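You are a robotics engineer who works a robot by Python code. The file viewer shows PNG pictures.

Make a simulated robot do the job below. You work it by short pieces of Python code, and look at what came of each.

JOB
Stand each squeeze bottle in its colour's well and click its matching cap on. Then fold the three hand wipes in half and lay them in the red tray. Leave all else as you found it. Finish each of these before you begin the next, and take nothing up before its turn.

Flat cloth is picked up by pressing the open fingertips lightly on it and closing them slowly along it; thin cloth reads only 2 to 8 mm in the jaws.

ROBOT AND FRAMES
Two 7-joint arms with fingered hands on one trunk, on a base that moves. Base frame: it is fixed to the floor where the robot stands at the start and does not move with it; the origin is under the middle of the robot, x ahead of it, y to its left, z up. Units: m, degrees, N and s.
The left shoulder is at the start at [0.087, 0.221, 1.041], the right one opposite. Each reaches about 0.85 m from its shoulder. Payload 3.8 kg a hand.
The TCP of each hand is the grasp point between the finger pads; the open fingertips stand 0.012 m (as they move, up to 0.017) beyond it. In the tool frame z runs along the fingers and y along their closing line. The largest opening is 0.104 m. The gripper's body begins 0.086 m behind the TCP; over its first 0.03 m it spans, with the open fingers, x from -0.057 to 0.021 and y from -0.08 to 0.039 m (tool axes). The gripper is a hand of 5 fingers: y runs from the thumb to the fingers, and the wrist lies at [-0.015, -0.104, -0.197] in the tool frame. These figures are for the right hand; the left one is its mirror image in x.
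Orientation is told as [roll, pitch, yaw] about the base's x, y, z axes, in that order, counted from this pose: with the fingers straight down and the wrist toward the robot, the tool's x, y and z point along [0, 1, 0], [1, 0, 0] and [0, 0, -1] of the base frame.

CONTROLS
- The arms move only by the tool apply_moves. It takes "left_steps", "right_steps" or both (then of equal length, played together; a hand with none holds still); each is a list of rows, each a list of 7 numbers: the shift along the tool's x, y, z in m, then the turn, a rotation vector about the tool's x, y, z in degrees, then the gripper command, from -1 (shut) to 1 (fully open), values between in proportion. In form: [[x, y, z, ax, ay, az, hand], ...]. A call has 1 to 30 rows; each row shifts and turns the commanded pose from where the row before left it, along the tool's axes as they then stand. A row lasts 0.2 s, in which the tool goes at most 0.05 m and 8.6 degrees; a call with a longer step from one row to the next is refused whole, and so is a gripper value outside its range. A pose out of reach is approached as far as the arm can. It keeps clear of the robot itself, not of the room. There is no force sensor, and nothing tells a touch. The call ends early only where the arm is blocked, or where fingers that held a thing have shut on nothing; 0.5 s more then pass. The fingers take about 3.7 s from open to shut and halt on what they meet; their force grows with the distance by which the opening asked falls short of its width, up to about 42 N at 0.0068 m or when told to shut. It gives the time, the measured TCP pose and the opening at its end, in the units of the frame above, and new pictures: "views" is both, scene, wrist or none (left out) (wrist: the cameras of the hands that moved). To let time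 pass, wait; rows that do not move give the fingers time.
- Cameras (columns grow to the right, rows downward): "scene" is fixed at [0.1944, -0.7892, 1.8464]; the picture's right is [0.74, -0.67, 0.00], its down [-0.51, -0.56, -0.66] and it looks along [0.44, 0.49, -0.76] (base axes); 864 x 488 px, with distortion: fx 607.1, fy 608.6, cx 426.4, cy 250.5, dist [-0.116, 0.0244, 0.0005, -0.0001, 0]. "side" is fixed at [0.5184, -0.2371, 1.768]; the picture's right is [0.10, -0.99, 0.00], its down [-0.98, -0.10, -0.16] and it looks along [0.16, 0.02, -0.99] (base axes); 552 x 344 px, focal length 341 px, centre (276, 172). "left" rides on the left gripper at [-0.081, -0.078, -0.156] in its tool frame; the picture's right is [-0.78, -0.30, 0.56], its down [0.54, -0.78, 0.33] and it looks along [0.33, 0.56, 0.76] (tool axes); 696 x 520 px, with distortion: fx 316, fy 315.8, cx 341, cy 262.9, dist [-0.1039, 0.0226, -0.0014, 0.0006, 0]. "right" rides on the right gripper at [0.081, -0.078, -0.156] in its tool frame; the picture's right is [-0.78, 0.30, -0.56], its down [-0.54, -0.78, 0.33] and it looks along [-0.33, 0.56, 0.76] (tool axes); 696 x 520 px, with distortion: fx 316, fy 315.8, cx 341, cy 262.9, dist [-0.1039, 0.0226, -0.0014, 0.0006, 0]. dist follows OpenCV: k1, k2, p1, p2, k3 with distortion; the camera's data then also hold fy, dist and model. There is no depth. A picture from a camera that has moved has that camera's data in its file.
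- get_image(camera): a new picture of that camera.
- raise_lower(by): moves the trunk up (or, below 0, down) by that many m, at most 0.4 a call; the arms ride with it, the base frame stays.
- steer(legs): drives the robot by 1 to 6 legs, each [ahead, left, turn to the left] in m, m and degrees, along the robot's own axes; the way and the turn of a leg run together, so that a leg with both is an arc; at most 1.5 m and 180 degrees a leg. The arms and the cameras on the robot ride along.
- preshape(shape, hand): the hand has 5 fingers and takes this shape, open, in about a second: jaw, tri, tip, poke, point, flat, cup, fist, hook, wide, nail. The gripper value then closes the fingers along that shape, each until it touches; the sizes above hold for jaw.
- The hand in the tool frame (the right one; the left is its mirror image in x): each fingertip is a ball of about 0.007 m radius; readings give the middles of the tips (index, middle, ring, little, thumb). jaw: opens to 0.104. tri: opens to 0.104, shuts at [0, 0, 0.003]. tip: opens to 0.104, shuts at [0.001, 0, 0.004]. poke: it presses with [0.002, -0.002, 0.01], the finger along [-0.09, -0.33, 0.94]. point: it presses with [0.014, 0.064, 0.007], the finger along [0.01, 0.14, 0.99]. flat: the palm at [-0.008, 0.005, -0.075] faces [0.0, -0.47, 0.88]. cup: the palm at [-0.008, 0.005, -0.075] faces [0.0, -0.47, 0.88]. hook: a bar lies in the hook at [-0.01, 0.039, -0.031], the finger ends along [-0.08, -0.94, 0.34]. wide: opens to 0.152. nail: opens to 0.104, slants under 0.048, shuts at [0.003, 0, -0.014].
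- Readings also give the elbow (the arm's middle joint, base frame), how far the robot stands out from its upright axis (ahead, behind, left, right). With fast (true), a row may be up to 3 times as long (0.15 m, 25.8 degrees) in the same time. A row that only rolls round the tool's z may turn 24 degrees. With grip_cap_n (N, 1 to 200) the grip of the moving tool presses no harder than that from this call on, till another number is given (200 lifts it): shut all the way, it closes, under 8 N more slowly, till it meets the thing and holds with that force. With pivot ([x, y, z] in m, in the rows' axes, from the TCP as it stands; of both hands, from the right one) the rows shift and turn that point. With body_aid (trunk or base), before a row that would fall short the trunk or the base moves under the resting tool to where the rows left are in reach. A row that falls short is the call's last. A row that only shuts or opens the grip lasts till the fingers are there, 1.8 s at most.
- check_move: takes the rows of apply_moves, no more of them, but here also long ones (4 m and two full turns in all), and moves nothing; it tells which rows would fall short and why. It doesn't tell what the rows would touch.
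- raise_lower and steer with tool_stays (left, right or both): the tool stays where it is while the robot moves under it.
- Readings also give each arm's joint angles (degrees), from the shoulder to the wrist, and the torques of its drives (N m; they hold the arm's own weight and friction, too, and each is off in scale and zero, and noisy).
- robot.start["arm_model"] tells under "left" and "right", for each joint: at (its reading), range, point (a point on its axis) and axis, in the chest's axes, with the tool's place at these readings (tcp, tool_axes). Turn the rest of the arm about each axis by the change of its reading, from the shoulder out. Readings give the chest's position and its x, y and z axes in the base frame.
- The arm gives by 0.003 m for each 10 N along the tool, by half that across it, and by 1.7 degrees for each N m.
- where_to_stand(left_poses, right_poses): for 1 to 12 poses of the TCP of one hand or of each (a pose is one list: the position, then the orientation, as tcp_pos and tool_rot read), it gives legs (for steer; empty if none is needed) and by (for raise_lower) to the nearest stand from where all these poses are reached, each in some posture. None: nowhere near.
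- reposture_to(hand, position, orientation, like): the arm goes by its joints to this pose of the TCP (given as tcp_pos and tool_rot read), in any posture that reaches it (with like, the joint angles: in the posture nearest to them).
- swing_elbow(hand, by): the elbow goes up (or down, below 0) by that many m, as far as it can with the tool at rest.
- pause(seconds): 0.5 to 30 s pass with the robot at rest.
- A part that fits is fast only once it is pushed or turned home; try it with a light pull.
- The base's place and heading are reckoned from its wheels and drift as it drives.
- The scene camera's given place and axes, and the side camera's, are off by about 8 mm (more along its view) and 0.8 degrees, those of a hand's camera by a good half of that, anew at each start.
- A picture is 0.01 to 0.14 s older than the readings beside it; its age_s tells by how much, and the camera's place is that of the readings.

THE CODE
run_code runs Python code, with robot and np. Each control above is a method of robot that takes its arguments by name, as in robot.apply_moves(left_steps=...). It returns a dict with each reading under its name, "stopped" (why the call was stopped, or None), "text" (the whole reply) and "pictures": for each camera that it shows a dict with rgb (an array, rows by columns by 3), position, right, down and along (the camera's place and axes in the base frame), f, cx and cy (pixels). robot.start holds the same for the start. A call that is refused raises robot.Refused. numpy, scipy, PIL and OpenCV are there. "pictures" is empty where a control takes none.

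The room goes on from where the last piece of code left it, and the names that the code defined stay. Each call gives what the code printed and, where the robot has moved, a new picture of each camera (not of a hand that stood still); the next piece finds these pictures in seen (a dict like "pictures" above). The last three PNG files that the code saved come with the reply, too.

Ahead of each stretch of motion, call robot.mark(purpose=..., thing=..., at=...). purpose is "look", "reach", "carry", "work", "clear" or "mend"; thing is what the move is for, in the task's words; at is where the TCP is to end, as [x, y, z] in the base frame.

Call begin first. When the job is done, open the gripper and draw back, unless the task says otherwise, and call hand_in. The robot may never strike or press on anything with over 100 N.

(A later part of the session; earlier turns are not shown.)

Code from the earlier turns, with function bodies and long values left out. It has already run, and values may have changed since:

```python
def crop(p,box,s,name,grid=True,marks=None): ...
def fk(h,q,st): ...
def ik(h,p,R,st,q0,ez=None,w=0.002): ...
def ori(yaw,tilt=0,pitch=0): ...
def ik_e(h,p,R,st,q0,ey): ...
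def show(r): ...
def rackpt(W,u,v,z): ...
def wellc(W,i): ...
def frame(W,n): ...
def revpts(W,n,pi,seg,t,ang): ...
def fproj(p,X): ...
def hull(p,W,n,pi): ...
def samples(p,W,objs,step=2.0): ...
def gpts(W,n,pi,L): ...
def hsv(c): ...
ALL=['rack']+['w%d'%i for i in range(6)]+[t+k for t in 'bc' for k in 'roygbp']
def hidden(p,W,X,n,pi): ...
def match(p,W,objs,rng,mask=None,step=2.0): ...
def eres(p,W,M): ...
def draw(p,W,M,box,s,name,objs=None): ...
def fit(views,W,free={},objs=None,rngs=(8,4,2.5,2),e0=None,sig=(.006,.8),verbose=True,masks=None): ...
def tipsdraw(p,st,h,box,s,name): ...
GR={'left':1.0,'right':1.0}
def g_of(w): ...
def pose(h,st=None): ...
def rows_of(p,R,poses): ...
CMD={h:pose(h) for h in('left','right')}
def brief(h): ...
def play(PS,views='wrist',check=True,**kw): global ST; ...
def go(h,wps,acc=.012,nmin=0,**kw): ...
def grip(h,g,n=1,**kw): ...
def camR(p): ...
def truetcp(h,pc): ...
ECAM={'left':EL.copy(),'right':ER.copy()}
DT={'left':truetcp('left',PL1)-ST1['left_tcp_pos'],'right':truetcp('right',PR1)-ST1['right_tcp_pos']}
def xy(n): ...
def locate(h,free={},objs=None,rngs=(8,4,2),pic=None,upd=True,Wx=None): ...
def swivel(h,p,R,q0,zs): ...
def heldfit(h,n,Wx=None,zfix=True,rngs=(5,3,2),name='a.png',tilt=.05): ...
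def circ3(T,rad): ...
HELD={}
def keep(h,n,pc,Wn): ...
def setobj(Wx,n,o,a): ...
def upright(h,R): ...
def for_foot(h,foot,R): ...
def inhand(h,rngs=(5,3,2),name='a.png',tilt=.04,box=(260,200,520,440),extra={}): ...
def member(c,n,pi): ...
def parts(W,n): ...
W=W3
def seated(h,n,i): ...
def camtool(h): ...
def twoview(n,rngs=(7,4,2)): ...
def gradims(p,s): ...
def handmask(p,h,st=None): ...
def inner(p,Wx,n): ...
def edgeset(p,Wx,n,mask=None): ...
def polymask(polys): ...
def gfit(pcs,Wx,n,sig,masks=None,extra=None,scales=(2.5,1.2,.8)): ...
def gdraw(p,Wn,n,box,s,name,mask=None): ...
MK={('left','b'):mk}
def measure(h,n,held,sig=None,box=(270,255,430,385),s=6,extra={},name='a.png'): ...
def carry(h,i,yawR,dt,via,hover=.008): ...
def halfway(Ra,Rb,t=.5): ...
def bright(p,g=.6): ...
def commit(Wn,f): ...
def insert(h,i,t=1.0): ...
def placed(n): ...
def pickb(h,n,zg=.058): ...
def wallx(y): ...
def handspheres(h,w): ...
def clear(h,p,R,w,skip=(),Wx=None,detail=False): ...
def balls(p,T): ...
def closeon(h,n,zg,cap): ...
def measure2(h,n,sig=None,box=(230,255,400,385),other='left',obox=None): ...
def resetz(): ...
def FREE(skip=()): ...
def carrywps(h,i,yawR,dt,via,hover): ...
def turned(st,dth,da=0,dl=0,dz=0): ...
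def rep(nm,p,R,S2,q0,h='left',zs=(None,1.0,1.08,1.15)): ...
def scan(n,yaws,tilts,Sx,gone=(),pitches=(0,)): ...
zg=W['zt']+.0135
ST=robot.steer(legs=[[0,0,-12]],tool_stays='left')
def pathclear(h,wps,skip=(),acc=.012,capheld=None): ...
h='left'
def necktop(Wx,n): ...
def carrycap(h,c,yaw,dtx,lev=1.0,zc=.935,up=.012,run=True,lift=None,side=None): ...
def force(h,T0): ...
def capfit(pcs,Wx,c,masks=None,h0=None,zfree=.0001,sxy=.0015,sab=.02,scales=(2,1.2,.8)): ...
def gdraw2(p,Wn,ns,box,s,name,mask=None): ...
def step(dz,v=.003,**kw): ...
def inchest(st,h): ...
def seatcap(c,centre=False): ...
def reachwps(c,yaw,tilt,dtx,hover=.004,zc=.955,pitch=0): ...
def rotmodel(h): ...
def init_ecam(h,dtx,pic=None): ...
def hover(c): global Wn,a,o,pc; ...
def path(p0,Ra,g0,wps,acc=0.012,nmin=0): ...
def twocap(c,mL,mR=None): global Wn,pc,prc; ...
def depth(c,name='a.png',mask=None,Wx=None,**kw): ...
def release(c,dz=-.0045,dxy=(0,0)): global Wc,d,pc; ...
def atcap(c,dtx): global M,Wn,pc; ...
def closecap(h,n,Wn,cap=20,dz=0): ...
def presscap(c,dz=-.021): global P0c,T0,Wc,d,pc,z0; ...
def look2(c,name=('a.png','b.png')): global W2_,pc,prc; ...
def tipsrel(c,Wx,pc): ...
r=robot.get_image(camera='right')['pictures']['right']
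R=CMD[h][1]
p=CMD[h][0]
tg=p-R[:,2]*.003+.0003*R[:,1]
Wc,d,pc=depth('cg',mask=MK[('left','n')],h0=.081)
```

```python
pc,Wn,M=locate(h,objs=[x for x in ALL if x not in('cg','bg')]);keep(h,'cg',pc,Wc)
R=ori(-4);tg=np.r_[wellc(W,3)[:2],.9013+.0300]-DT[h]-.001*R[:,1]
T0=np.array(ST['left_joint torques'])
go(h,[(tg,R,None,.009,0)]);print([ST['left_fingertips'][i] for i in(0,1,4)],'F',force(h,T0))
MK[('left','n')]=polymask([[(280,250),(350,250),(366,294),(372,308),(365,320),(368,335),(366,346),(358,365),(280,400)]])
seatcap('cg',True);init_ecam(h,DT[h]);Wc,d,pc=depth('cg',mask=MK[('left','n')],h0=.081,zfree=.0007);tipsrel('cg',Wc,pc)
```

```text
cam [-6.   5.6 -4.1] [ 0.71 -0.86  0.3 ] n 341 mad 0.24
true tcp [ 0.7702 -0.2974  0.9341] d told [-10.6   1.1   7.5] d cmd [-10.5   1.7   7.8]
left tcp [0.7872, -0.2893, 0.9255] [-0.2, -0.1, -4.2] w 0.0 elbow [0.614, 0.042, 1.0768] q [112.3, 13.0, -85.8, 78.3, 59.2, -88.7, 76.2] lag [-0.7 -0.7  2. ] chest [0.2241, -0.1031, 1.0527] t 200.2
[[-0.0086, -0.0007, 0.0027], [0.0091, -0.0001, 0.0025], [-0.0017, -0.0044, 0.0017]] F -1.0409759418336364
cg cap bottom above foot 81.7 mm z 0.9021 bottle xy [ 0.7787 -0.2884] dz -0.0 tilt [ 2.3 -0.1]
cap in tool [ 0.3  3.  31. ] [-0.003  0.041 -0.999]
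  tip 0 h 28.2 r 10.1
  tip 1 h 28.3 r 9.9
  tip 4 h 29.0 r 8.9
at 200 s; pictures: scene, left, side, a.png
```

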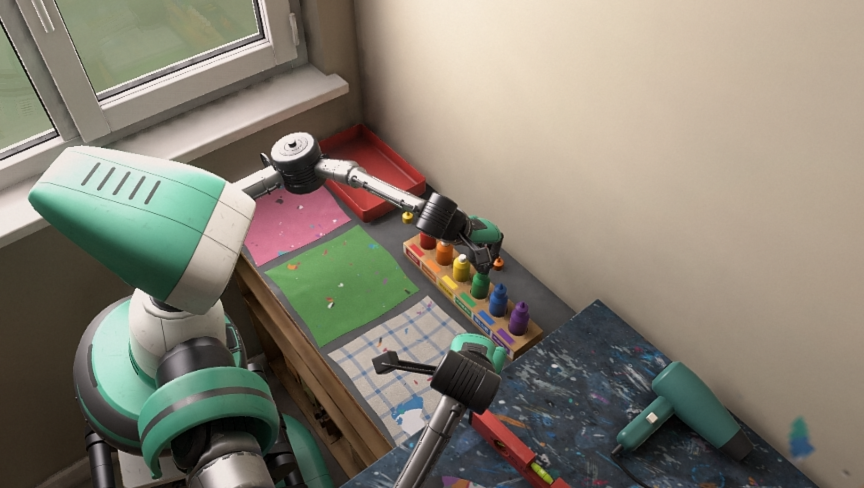

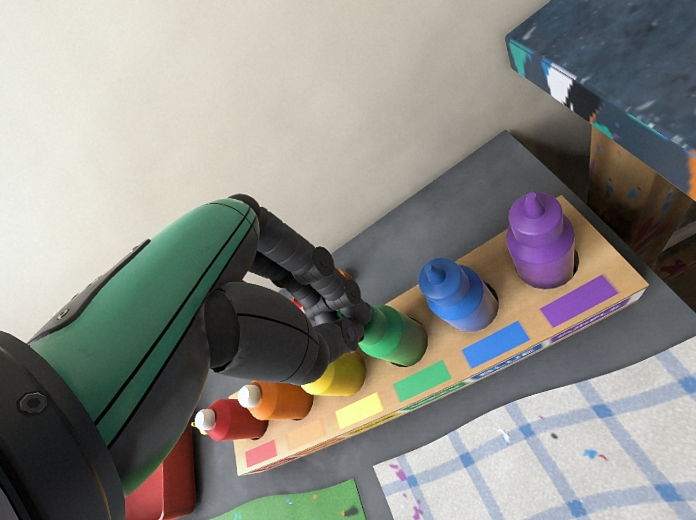

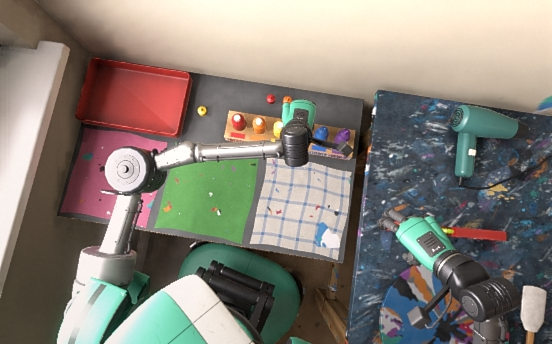

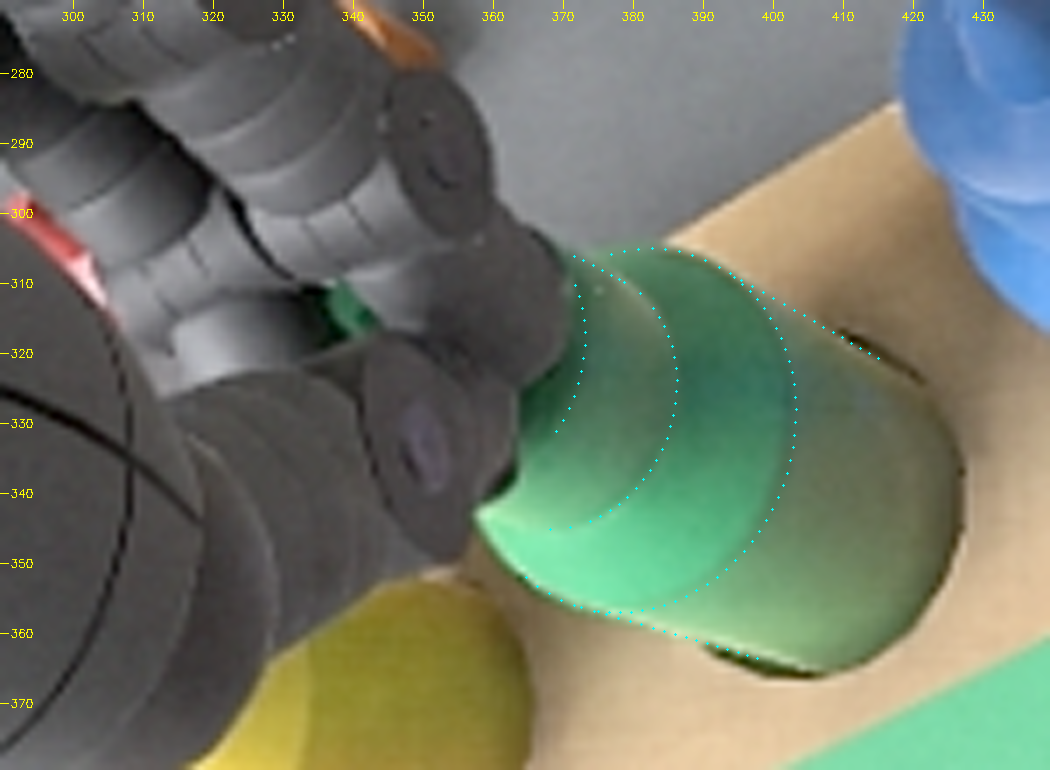

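```python
R=CMD[h][1];p=CMD[h][0]+.0006*R[:,1]+[0,.0008,0.002];g3=g_of(.003)
play({h:[(p,R,g_of(.003)),(p,R,g3),(p,R,g3),(p,R,g3),(p-[0,0,.002],R,g3),(p-[0,0,.004],R,g3)]},check=False,grip_cap_n=15);print([ST['left_fingertips'][i] for i in(0,1,4)],'F',force(h,T0))
Wc,d,pc=depth('cg',mask=MK[('left','n')],h0=.081,zfree=.0005);tipsrel('cg',Wc,pc)
```

```text
left tcp [0.7875, -0.2882, 0.9264] [-0.3, -0.3, -4.2] w 0.0033 elbow [0.6139, 0.043, 1.0772] q [112.3, 13.2, -85.7, 78.5, 58.9, -88.7, 76.2] lag [-1.  -0.3  4.9] chest [0.2235, -0.1027, 1.053] t 201.7
[[-0.0086, 0.0092, 0.0032], [0.0086, 0.0081, 0.0027], [0.0005, -0.009, 0.0036]] F -6.104399364339276
cg cap bottom above foot 81.6 mm z 0.9025 bottle xy [ 0.7822 -0.2867] dz 0.5 tilt [4.2 0.2]
cap in tool [ 1.4  6.9 31.7] [ 0.004  0.077 -0.997]
  tip 0 h 28.5 r 10.1
  tip 1 h 29.0 r 7.2
  tip 4 h 26.8 r 18.1
at 202 s; pictures: scene, left, side, a.png
```

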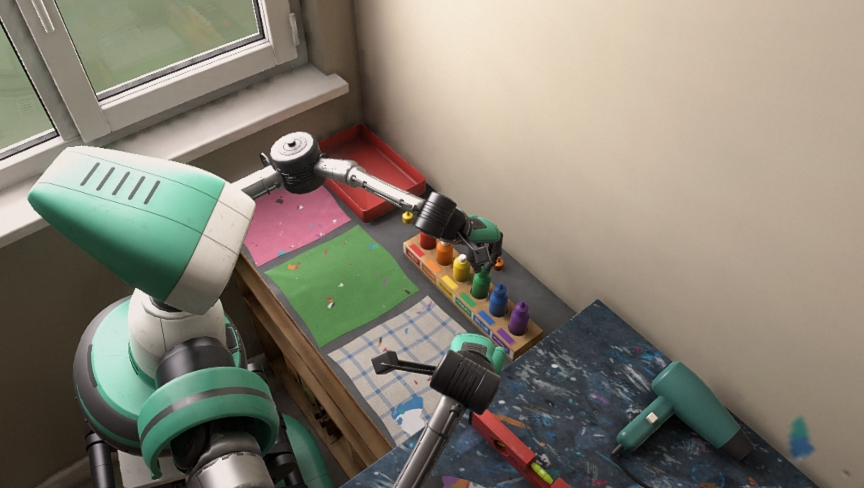

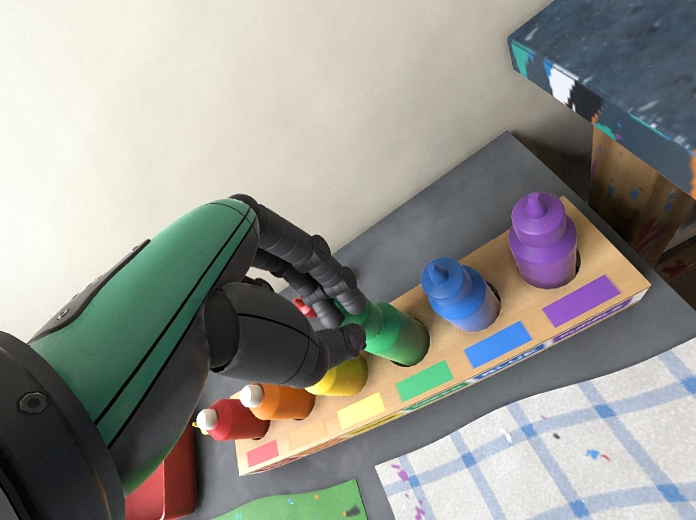

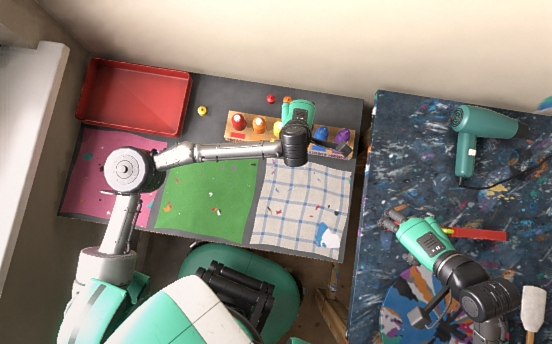

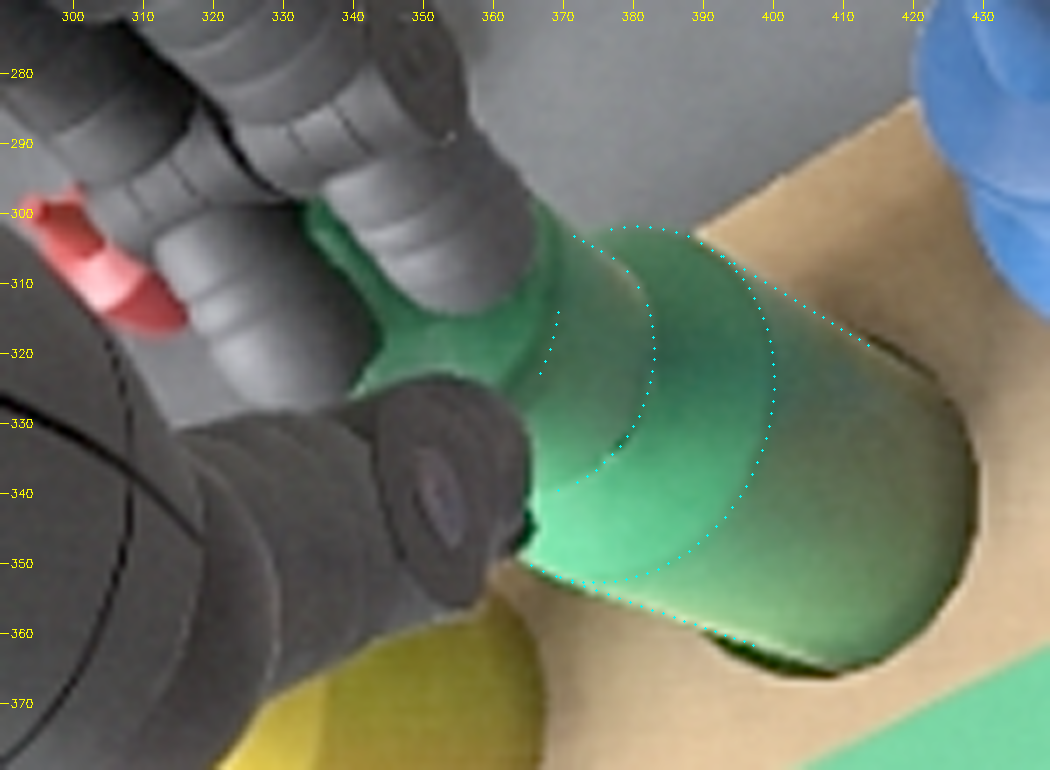

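```python
P0c=CMD[h][0]+[-.005,-.0003,0];z0=pose(h)[0].copy()
robot.mark(purpose='work',thing='green cap',at=[float(v) for v in P0c+[0,0,-.003]])
go(h,[(P0c,None,None,.003,.002),(P0c+[0,0,-.008],None,None,.003)]);print([ST['left_fingertips'][i] for i in(0,1,4)],'F',force(h,T0))
Wc,d,pc=depth('cg',mask=MK[('left','n')],h0=.081,zfree=.0005);tipsrel('cg',Wc,pc)
```

```text
left tcp [0.783, -0.2891, 0.925] [-0.6, -0.9, -4.1] w 0.0019 elbow [0.6141, 0.045, 1.0789] q [112.9, 13.6, -86.8, 80.0, 59.1, -88.2, 77.9] lag [-0.5 -0.9 11.5] chest [0.223, -0.1025, 1.0526] t 203.1
[[-0.0095, 0.0072, 0.0041], [0.0086, 0.0081, 0.0027], [0.0005, -0.009, 0.0036]] F -17.433955040139512
cg cap bottom above foot 80.9 mm z 0.9017 bottle xy [ 0.7807 -0.287 ] dz 0.3 tilt [ 1.4 -1. ]
cap in tool [ 1.8  8.6 31.2] [-0.026  0.041 -0.999]
  tip 0 h 27.3 r 10.9
  tip 1 h 28.3 r 7.7
  tip 4 h 26.9 r 18.7
at 203 s; pictures: scene, left, side, a.png
```

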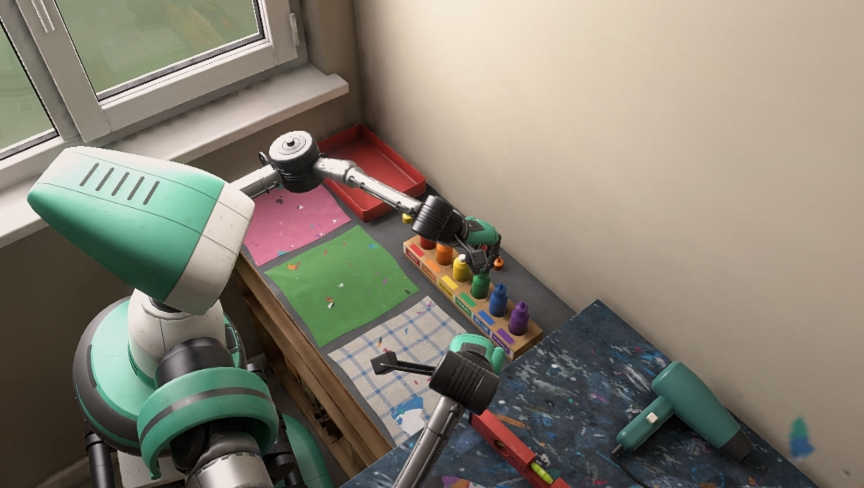

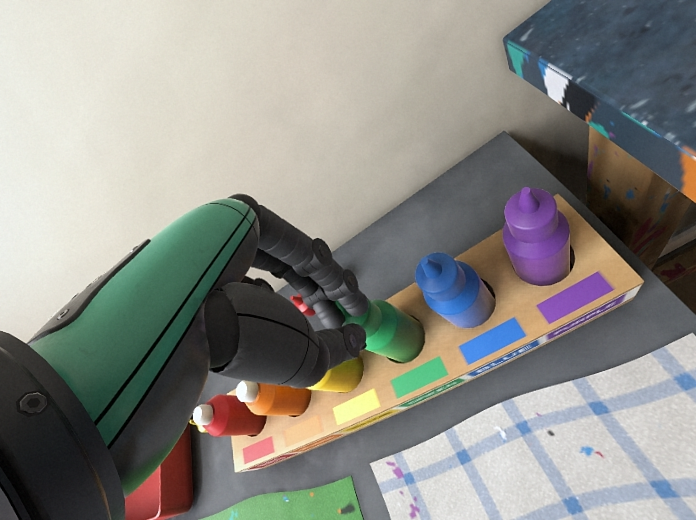

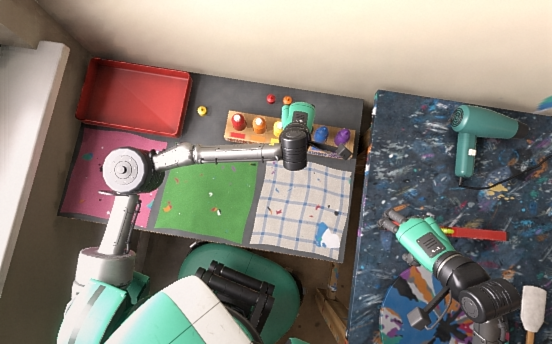

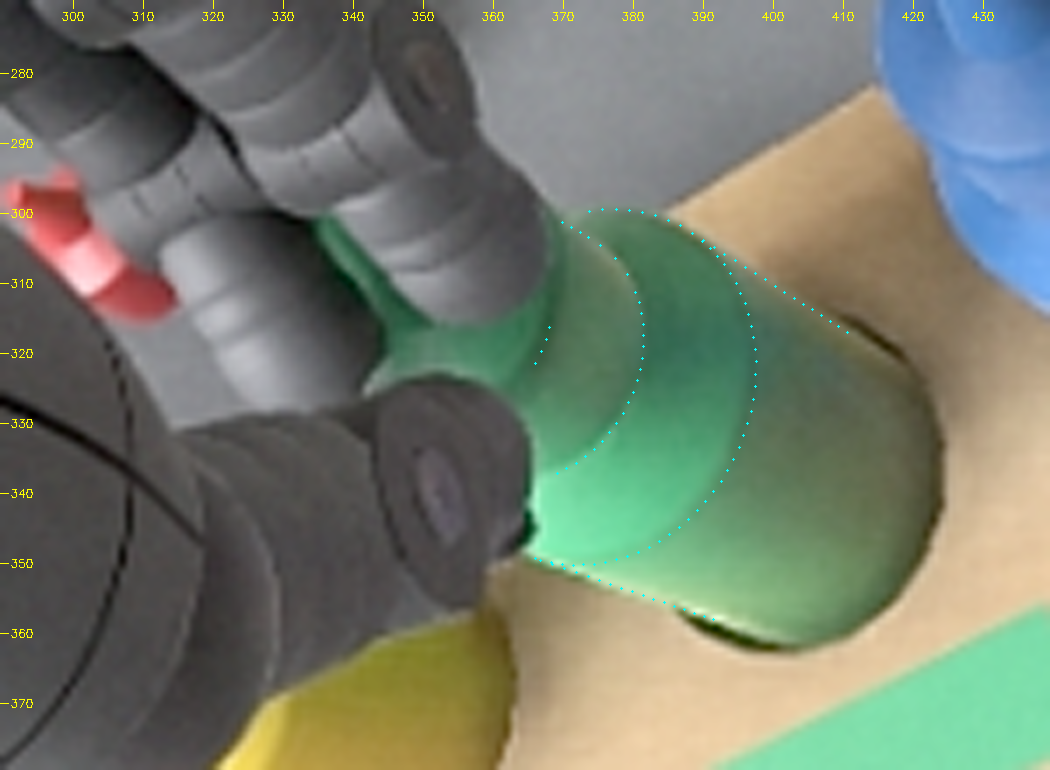

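```python
go(h,[(P0c+[-.0005,0,-.0162],None,None,.003)]);print([ST['left_fingertips'][i] for i in(0,1,4)],'F',force(h,T0))
Wc,d,pc=depth('cg',mask=MK[('left','n')],h0=.080,zfree=.0003);tipsrel('cg',Wc,pc)
```

```text
left tcp [0.7803, -0.2895, 0.9231] [-0.9, -1.2, -4.1] w 0.0019 elbow [0.6148, 0.0461, 1.0762] q [112.4, 13.8, -86.8, 80.6, 58.6, -88.0, 78.5] lag [-2.7 -1.3 17.8] chest [0.2211, -0.1021, 1.0528] t 204.2
[[-0.0078, 0.0059, 0.0024], [0.0085, 0.0061, 0.0035], [0.0005, -0.009, 0.0036]] F -25.748736566282073
cg cap bottom above foot 79.2 mm z 0.8997 bottle xy [ 0.7786 -0.2875] dz 0.1 tilt [ 0.3 -0.5]
cap in tool [ 2.1  8.5 31.3] [-0.025  0.027 -0.999]
  tip 0 h 29.0 r 9.8
  tip 1 h 27.5 r 7.7
  tip 4 h 27.2 r 18.2
at 204 s; pictures: scene, side, a.png
```

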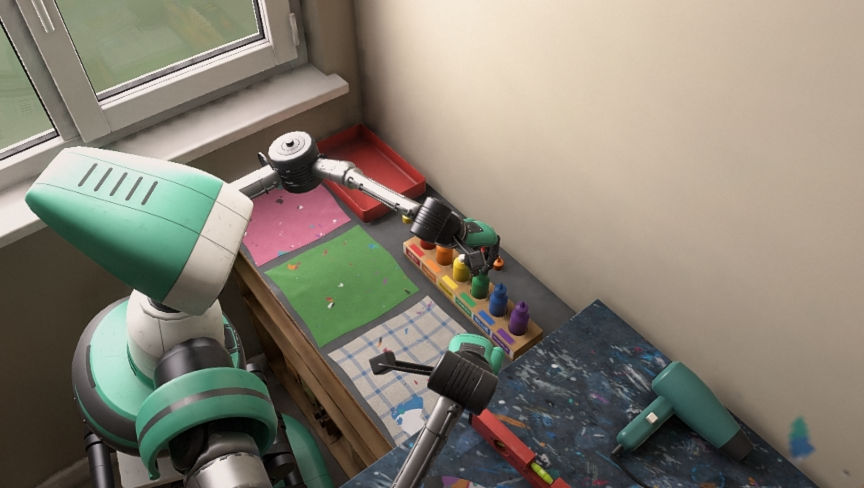

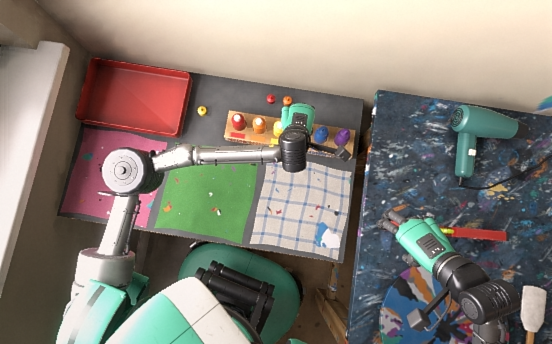

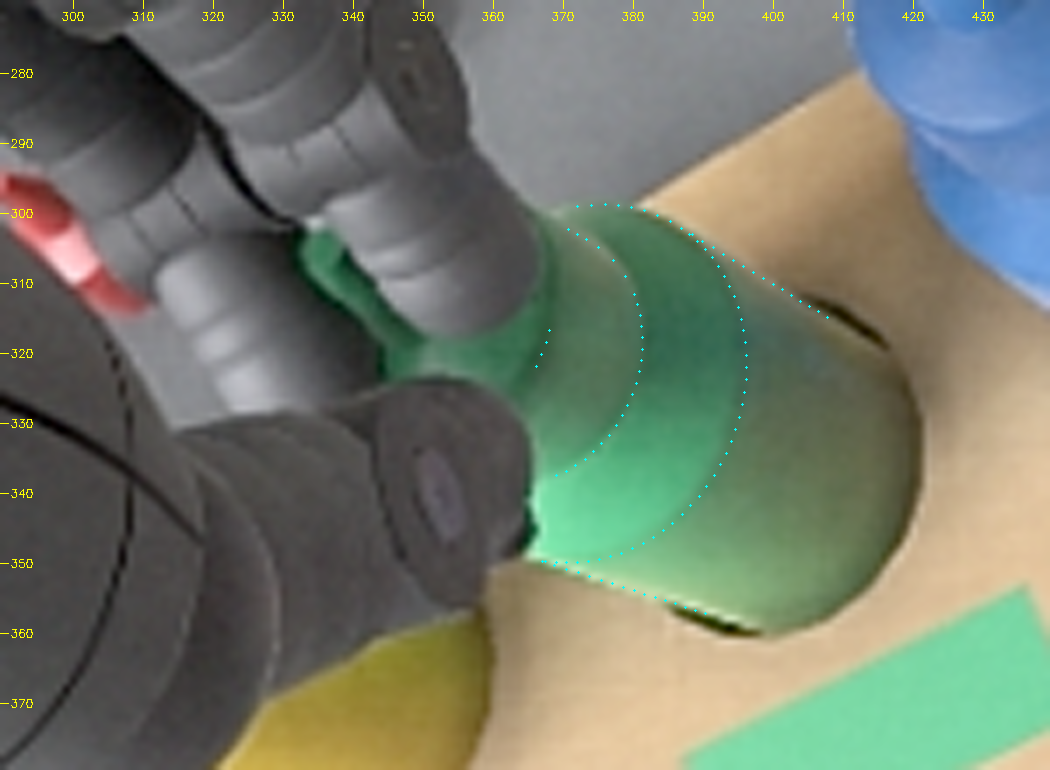

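```python
p=CMD[h][0];R=CMD[h][1]
play({h:[(p+[dx,0,d_],R,g3) for dx,d_ in((0,-.0015),(0,.002),(-.001,.009),(-.002,.016),(-.002,.020),(-.002,.0215))]});print([ST['left_fingertips'][i] for i in(0,1,4)],'F',force(h,T0))
Wc,d,pc=depth('cg',mask=MK[('left','n')],h0=.080,zfree=.003);tipsrel('cg',Wc,pc)
```

```text
left tcp [0.7807, -0.2887, 0.9271] [0.0, -0.1, -4.1] w 0.0022 elbow [0.6141, 0.044, 1.0789] q [112.9, 13.3, -86.0, 79.9, 59.7, -89.5, 77.2] lag [-0.3 -0.5  0.3] chest [0.2249, -0.1027, 1.0524] t 206.6
[[-0.0078, 0.008, 0.0044], [0.0095, 0.0074, 0.004], [0.0005, -0.009, 0.0036]] F 2.543292648679429
cg cap bottom above foot 80.1 mm z 0.9027 bottle xy [ 0.7812 -0.288 ] dz 2.1 tilt [ 1.3 -2. ]
cap in tool [-0.4 11.7 32. ] [-0.033  0.026 -0.999]
  tip 0 h 27.8 r 7.8
  tip 1 h 27.6 r 11.9
  tip 4 h 27.9 r 21.5
at 207 s; pictures: scene, right, left, side, a.png
```

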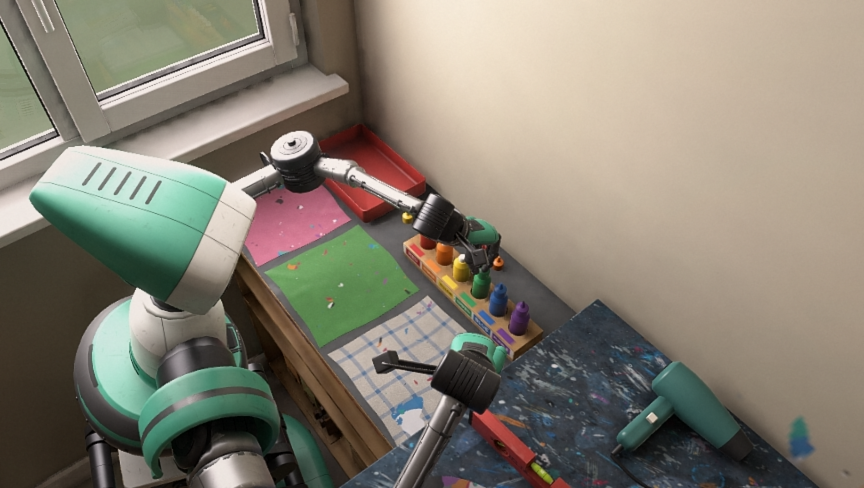

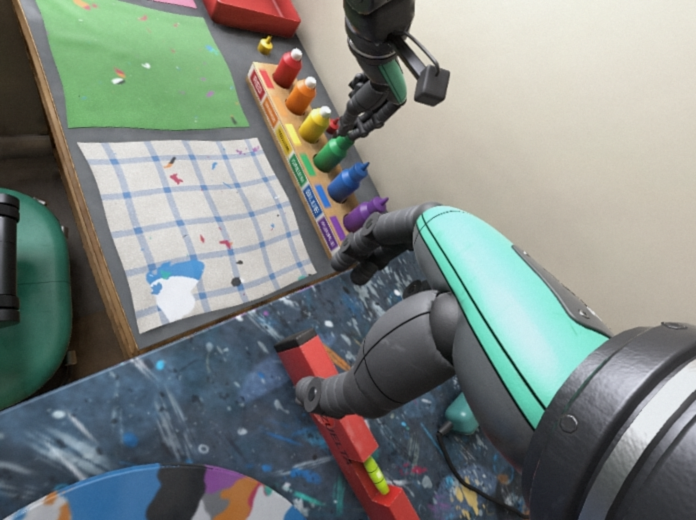

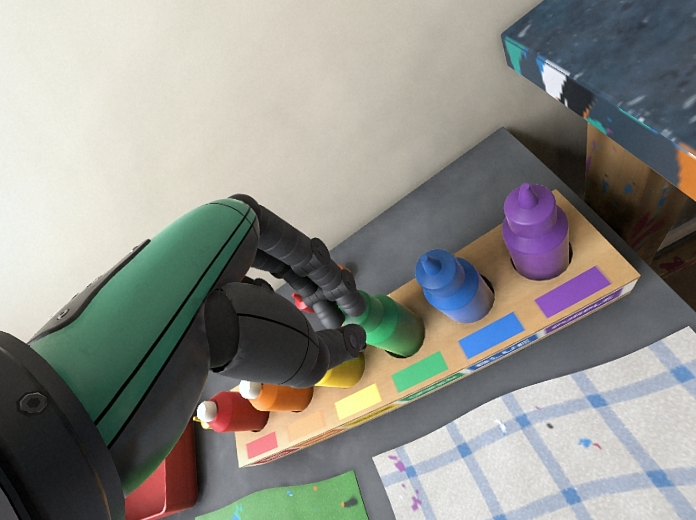

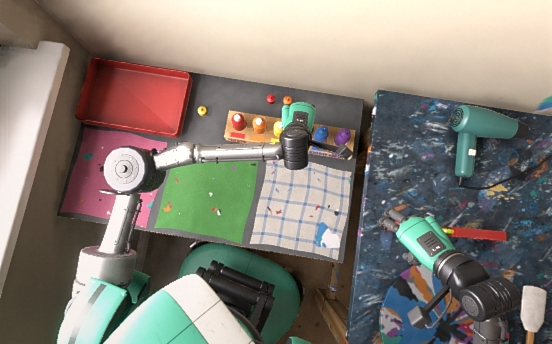

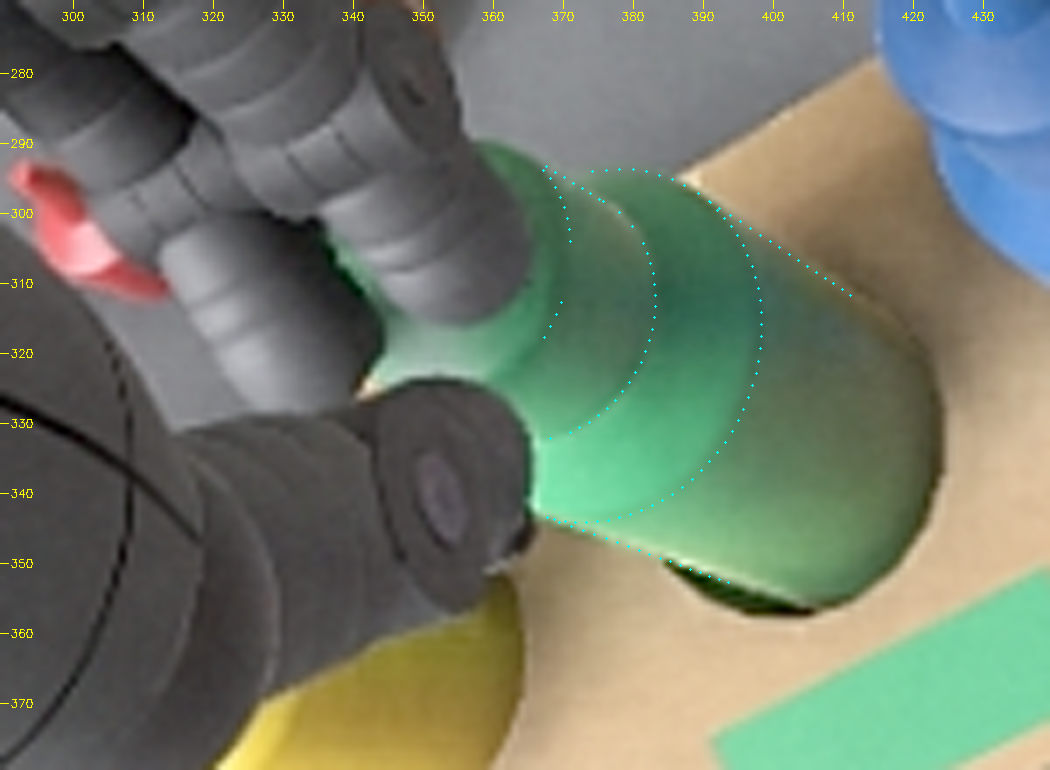

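```python
p=CMD[h][0];R=CMD[h][1]
robot.mark(purpose='clear',thing='green cap',at=[float(v) for v in p+[-.005,.004,.016]])
go(h,[(p+[-.004,.0005,.002],None,None,.004,.002),(p+[-.005,.002,.015],None,None,.008)]);print([ST['left_fingertips'][i] for i in(0,1,4)],'F',force(h,T0))
pc,Wn,M=locate(h,objs=[x for x in ALL if x not in('cg','bg')]);pr=robot.get_image(camera='right')['pictures']['right'];prc=fit([pr],W,objs=[x for x in ALL if x not in('cg','bg')],e0=[ECAM['right']],rngs=(4,2),sig=(.003,.4))[0][0]
Wc,d=capfit([pc,prc],W,'cg',[MK[('left','n')],None],sxy=.002,sab=.03,h0=.080,zfree=.001,scales=(3,2,1.2,.8))
gdraw2(pc,Wc,['bg','cg'],(320,260,470,380),6,'a.png',MK[('left','n')]);gdraw2(prc,Wc,['bg','cg'],(295,105,385,195),10,'b.png')
```

```text
left tcp [0.7753, -0.2866, 0.941] [0.0, -0.1, -4.2] w 0.0019 elbow [0.613, 0.046, 1.0852] q [113.9, 13.6, -84.9, 80.7, 60.4, -91.1, 77.0] lag [-0.7 -0.4 -0.8] chest [0.225, -0.1027, 1.0524] t 207.7
[[-0.0089, 0.0086, 0.0036], [0.0095, 0.0074, 0.004], [0.0005, -0.009, 0.0036]] F 2.1398431703516643
cam [-7.   4.8 -4.8] [ 0.62 -0.75  0.31] n 341 mad 0.28
true tcp [ 0.7647 -0.2853  0.9483] d told [-10.6   1.3   7.3] d cmd [-11.3   0.9   6.5]
cam [-5.7  0.8 -0.6] [ 0.63 -0.26 -1.03] n 336 mad 0.22
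cg cap bottom above foot 78.3 mm z 0.8986 bottle xy [ 0.7789 -0.2876] dz -0.2 tilt [1.6 0.6]
at 208 s; pictures: scene, left, side, a.png, b.png
```

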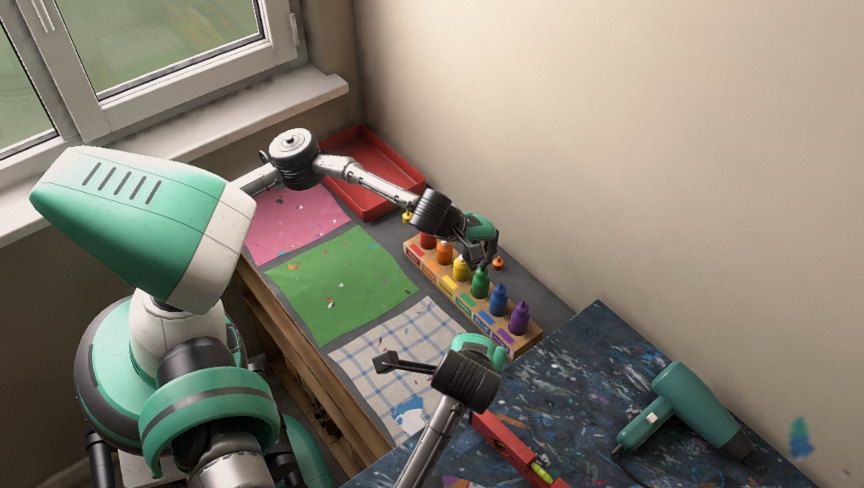

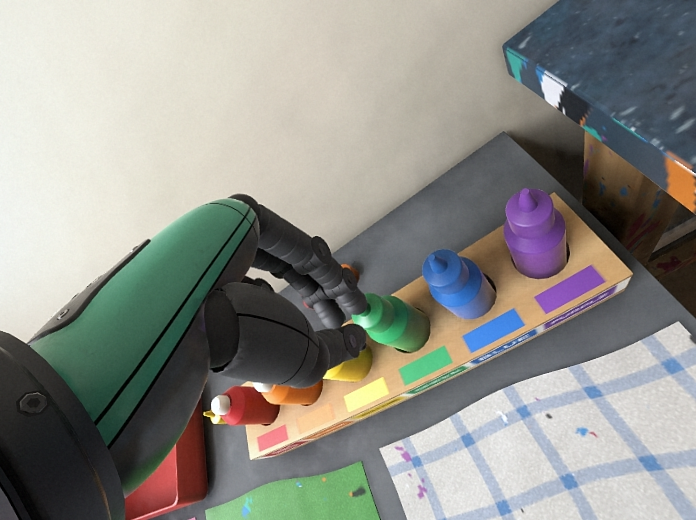

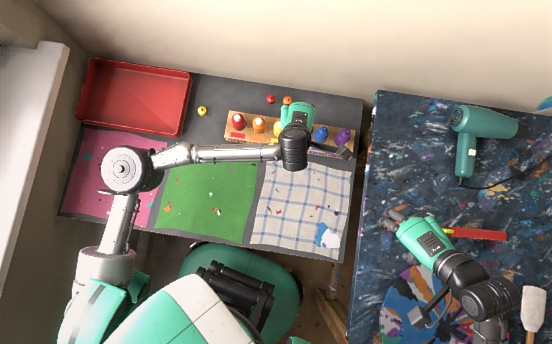

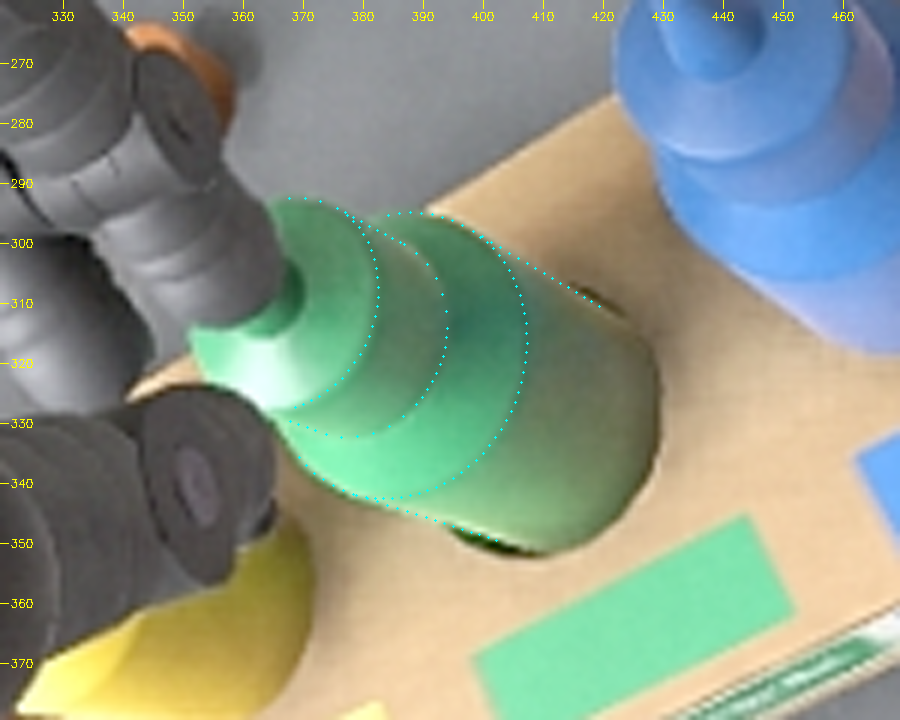

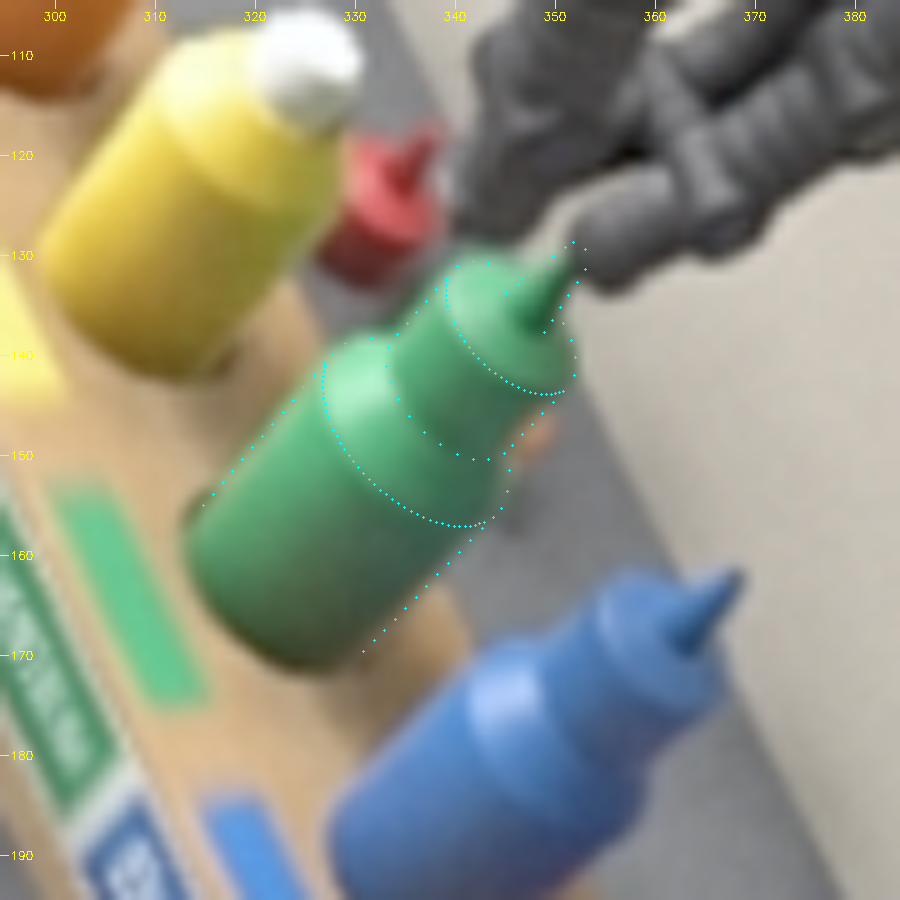

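```python
for k in 'xyab': W['bg'+k]=Wc['bg'+k]
W['bgz']=.8205-W['zt'];seatcap('cg');DT[h]=np.array([-.011,.001,.007])
dtx=np.array((-.0108,-.004,.009));c='cy';R=ori(26,7);tg=np.r_[xy(c),zg+.003]-dtx;tg[:2]-=R[:2,2]*.0065;p0=CMD[h][0]
wps=[(np.r_[tg[:2]-R[:2,2]*.02,.949],R,g_of(.037),.045,.06),(tg-R[:,2]*.035,R,None,.03,.0),(tg,R,None,.015,0)]
P=pathclear(h,wps);print([clear(h,p+dtx,R,(g+1)*.052,detail=True)[0] for p,R,g in P]);q,e,pts=ik(h,tg,R,ST,np.array(ST[h+'_joint angles']));print(pts[3])
```

```text
15 rows; clear [('cy', 4.0), ('tray', 4.7), ('cg', 5.2), ('table', 5.5), ('bg', 28.6)]
[('cg', 7.6), ('cg', 12.2), ('by', 32.9), ('bo', 34.7), ('bo', 37.0), ('br', 35.6), ('br', 50.6), ('wall', 67.2), ('wall', 64.2), ('tray', 54.9), ('tray', 31.7), ('tray', 21.6), ('cy', 16.0), ('cy', 6.7), ('cy', 5.7)]
[0.5836 0.2309 1.0377]
at 208 s; pictures: none, as the robot has not moved
```

```python
robot.mark(purpose='reach',thing='yellow cap',at=[float(v) for v in tg])
if go(h,wps): atcap('cy',dtx)
```

```text
left tcp [0.8392, 0.0014, 0.8167] [7.1, 0.0, 25.8] w 0.0355 elbow [0.5869, 0.2231, 1.0371] q [105.1, 49.4, -93.8, 98.2, 52.0, -93.5, 88.8] lag [-0.5 -0.1  0.3] chest [0.2248, -0.1026, 1.0527] t 211.7
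cam [-10.6   5.   -1.6] [ 0.55 -0.37 -0.09] n 159 mad 0.25
true tcp [ 0.8289 -0.0011  0.8258] d told [-10.3  -2.5   9.1] d cmd [-10.8  -2.6   9.5]
cap from tcp (tool) [0.1 0.1 3.5] [('cy', 4.3), ('table', 8.0), ('tray', 8.7), ('br', 36.4)]
at 212 s; pictures: scene, left, side, a.png
```

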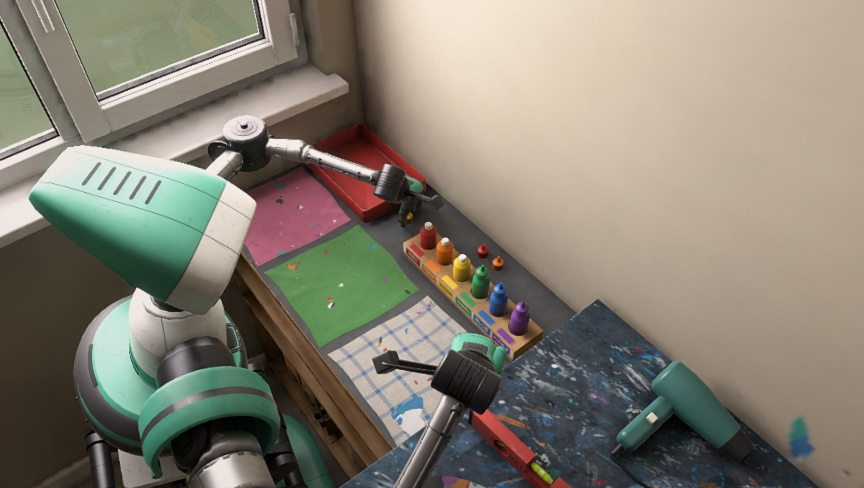

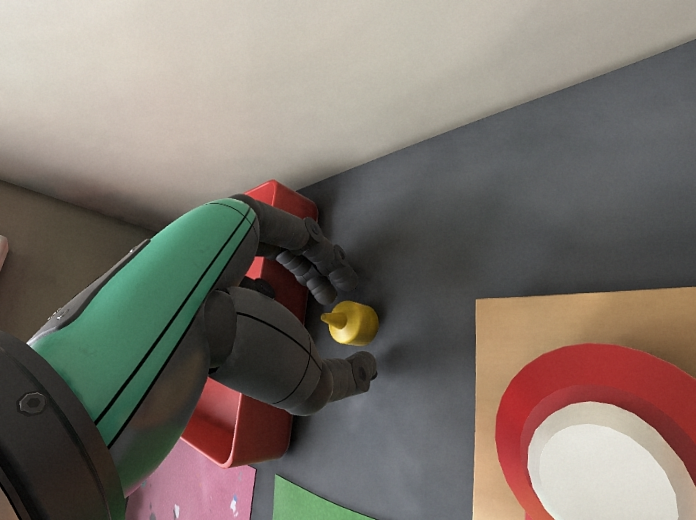

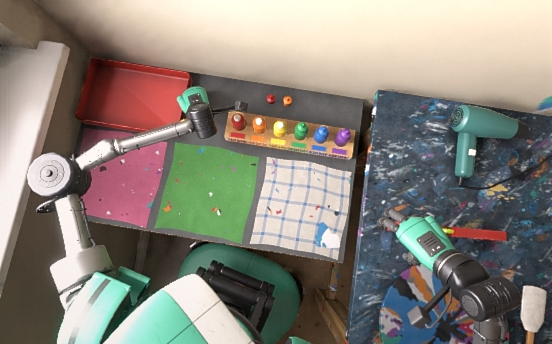

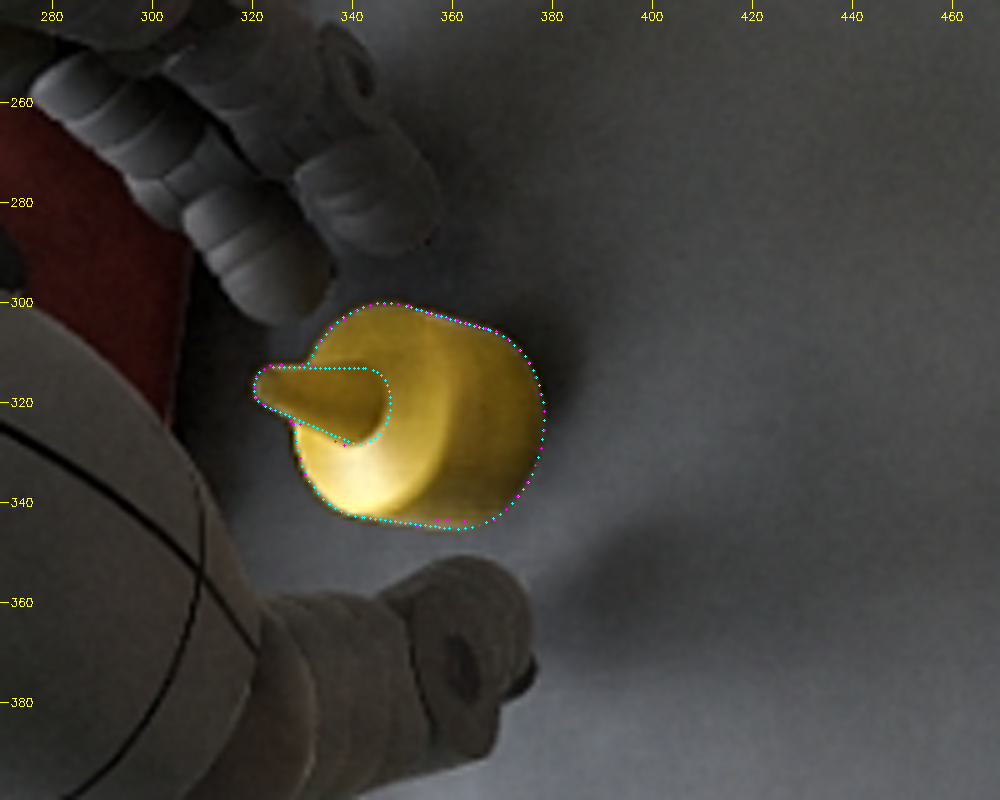

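```python
def closecap(h,n,Wn,cap=14,dz=0):
    R=CMD[h][1];tg=np.r_[Wn[n+'x'],Wn[n+'y'],zg+dz]-DT[h]-.0000*R[:,1]
    tg[:2]-=(R[:2,2]*.003);mid=(CMD[h][0]*.35+tg*.65)
    play({h:[(mid,R,GR[h]),(tg,R,GR[h]),(tg,R,-1)]},check=False,grip_cap_n=cap)
    T=ST[h+'_fingertips'];print(T[0],T[1],T[4]);W[n+'x'],W[n+'y']=Wn[n+'x'],Wn[n+'y']
    r=measure(h,n,False,sig=dict(x=.002,y=.002,z=.0004,a=.05,b=.05),box=(280,250,420,390),s=7,name='b.png');print(HELD[h]['ot'],HELD[h]['at']);return r
pc,Wn,o,a=closecap(h,'cy',Wn)
if abs(HELD[h]['ot'][:2]).max()<.003 and abs(HELD[h]['at'][:2]).max()<.2:
    if carrycap(h,'cy',-2,(-.0115,0.0,.008),lev=1,up=.010): hover('cy');print([ST['left_fingertips'][i] for i in(0,1,4)])
```

```text
left tcp [0.839, 0.0016, 0.8132] [7.1, 0.0, 25.8] w 0.0174 elbow [0.5872, 0.223, 1.0359] q [104.8, 49.4, -93.9, 98.1, 51.7, -93.2, 88.9] lag [-0.7 -0.1  0.3] chest [0.2249, -0.1026, 1.0527] t 214.0
[-0.0092, 0.0156, 0.0046] [0.0089, 0.0175, 0.0037] [-0.0001, -0.0155, 0.0023]
cam [-10.6   5.9  -1.6] [-0.41 -0.35 -0.18] n 101 mad 0.45
true tcp [ 0.8291 -0.0022  0.8206] d told [-9.9 -3.8  7.4] d cmd [-10.6  -3.9   7.7]
cy foot [ 0.8287 -0.0034  0.8087] shift [-0.  -2.8 -0.1] tilt [2.51 5.09] axis at tcp (tool) [-0.2  0.1 -0. ]
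[-0.0024 -0.0008  0.0117] [ 0.1815  0.0784 -0.9803]
14 rows; clear [('table', 10.0), ('tray', 12.1), ('by', 12.4), ('bo', 27.5), ('br', 29.7)]
[115.  20. -90.  88.  56. -96.  76.] 0.0 [0.617 0.078 1.085] 0.487 [10.5 -4.5 -2.1]
left tcp [0.7929, -0.2294, 0.9223] [10.2, -4.5, -2.1] w 0.0178 elbow [0.616, 0.0679, 1.085] q [114.4, 18.1, -90.1, 86.2, 55.5, -95.9, 75.9] lag [-0.4 -0.6 -0.2] chest [0.2245, -0.103, 1.0533] t 217.3
cam [-6.9  5.4 -3.8] [ 0.7  -1.12  0.22] n 457 mad 0.23
true tcp [ 0.782  -0.2295  0.9299] d told [-10.9  -0.1   7.6] d cmd [-11.3  -0.7   7.4]
cy foot [ 0.7835 -0.228   0.9187] shift [1.2 1.5 0.7] tilt [-1.02 -3.67] axis at tcp (tool) [0.8 1.3 0.2]
neck [ 0.7817 -0.2301  0.9085] [-0.2  0.1] cap-neck [ 1.8  2.1 10.2] neck-well [-1.2 -0.1 59.9]
[[-0.0092, 0.0156, 0.0046], [0.0097, 0.0158, 0.0038], [-0.0002, -0.0154, 0.0023]]
at 217 s; pictures: scene, left, side, b.png, a.png
```

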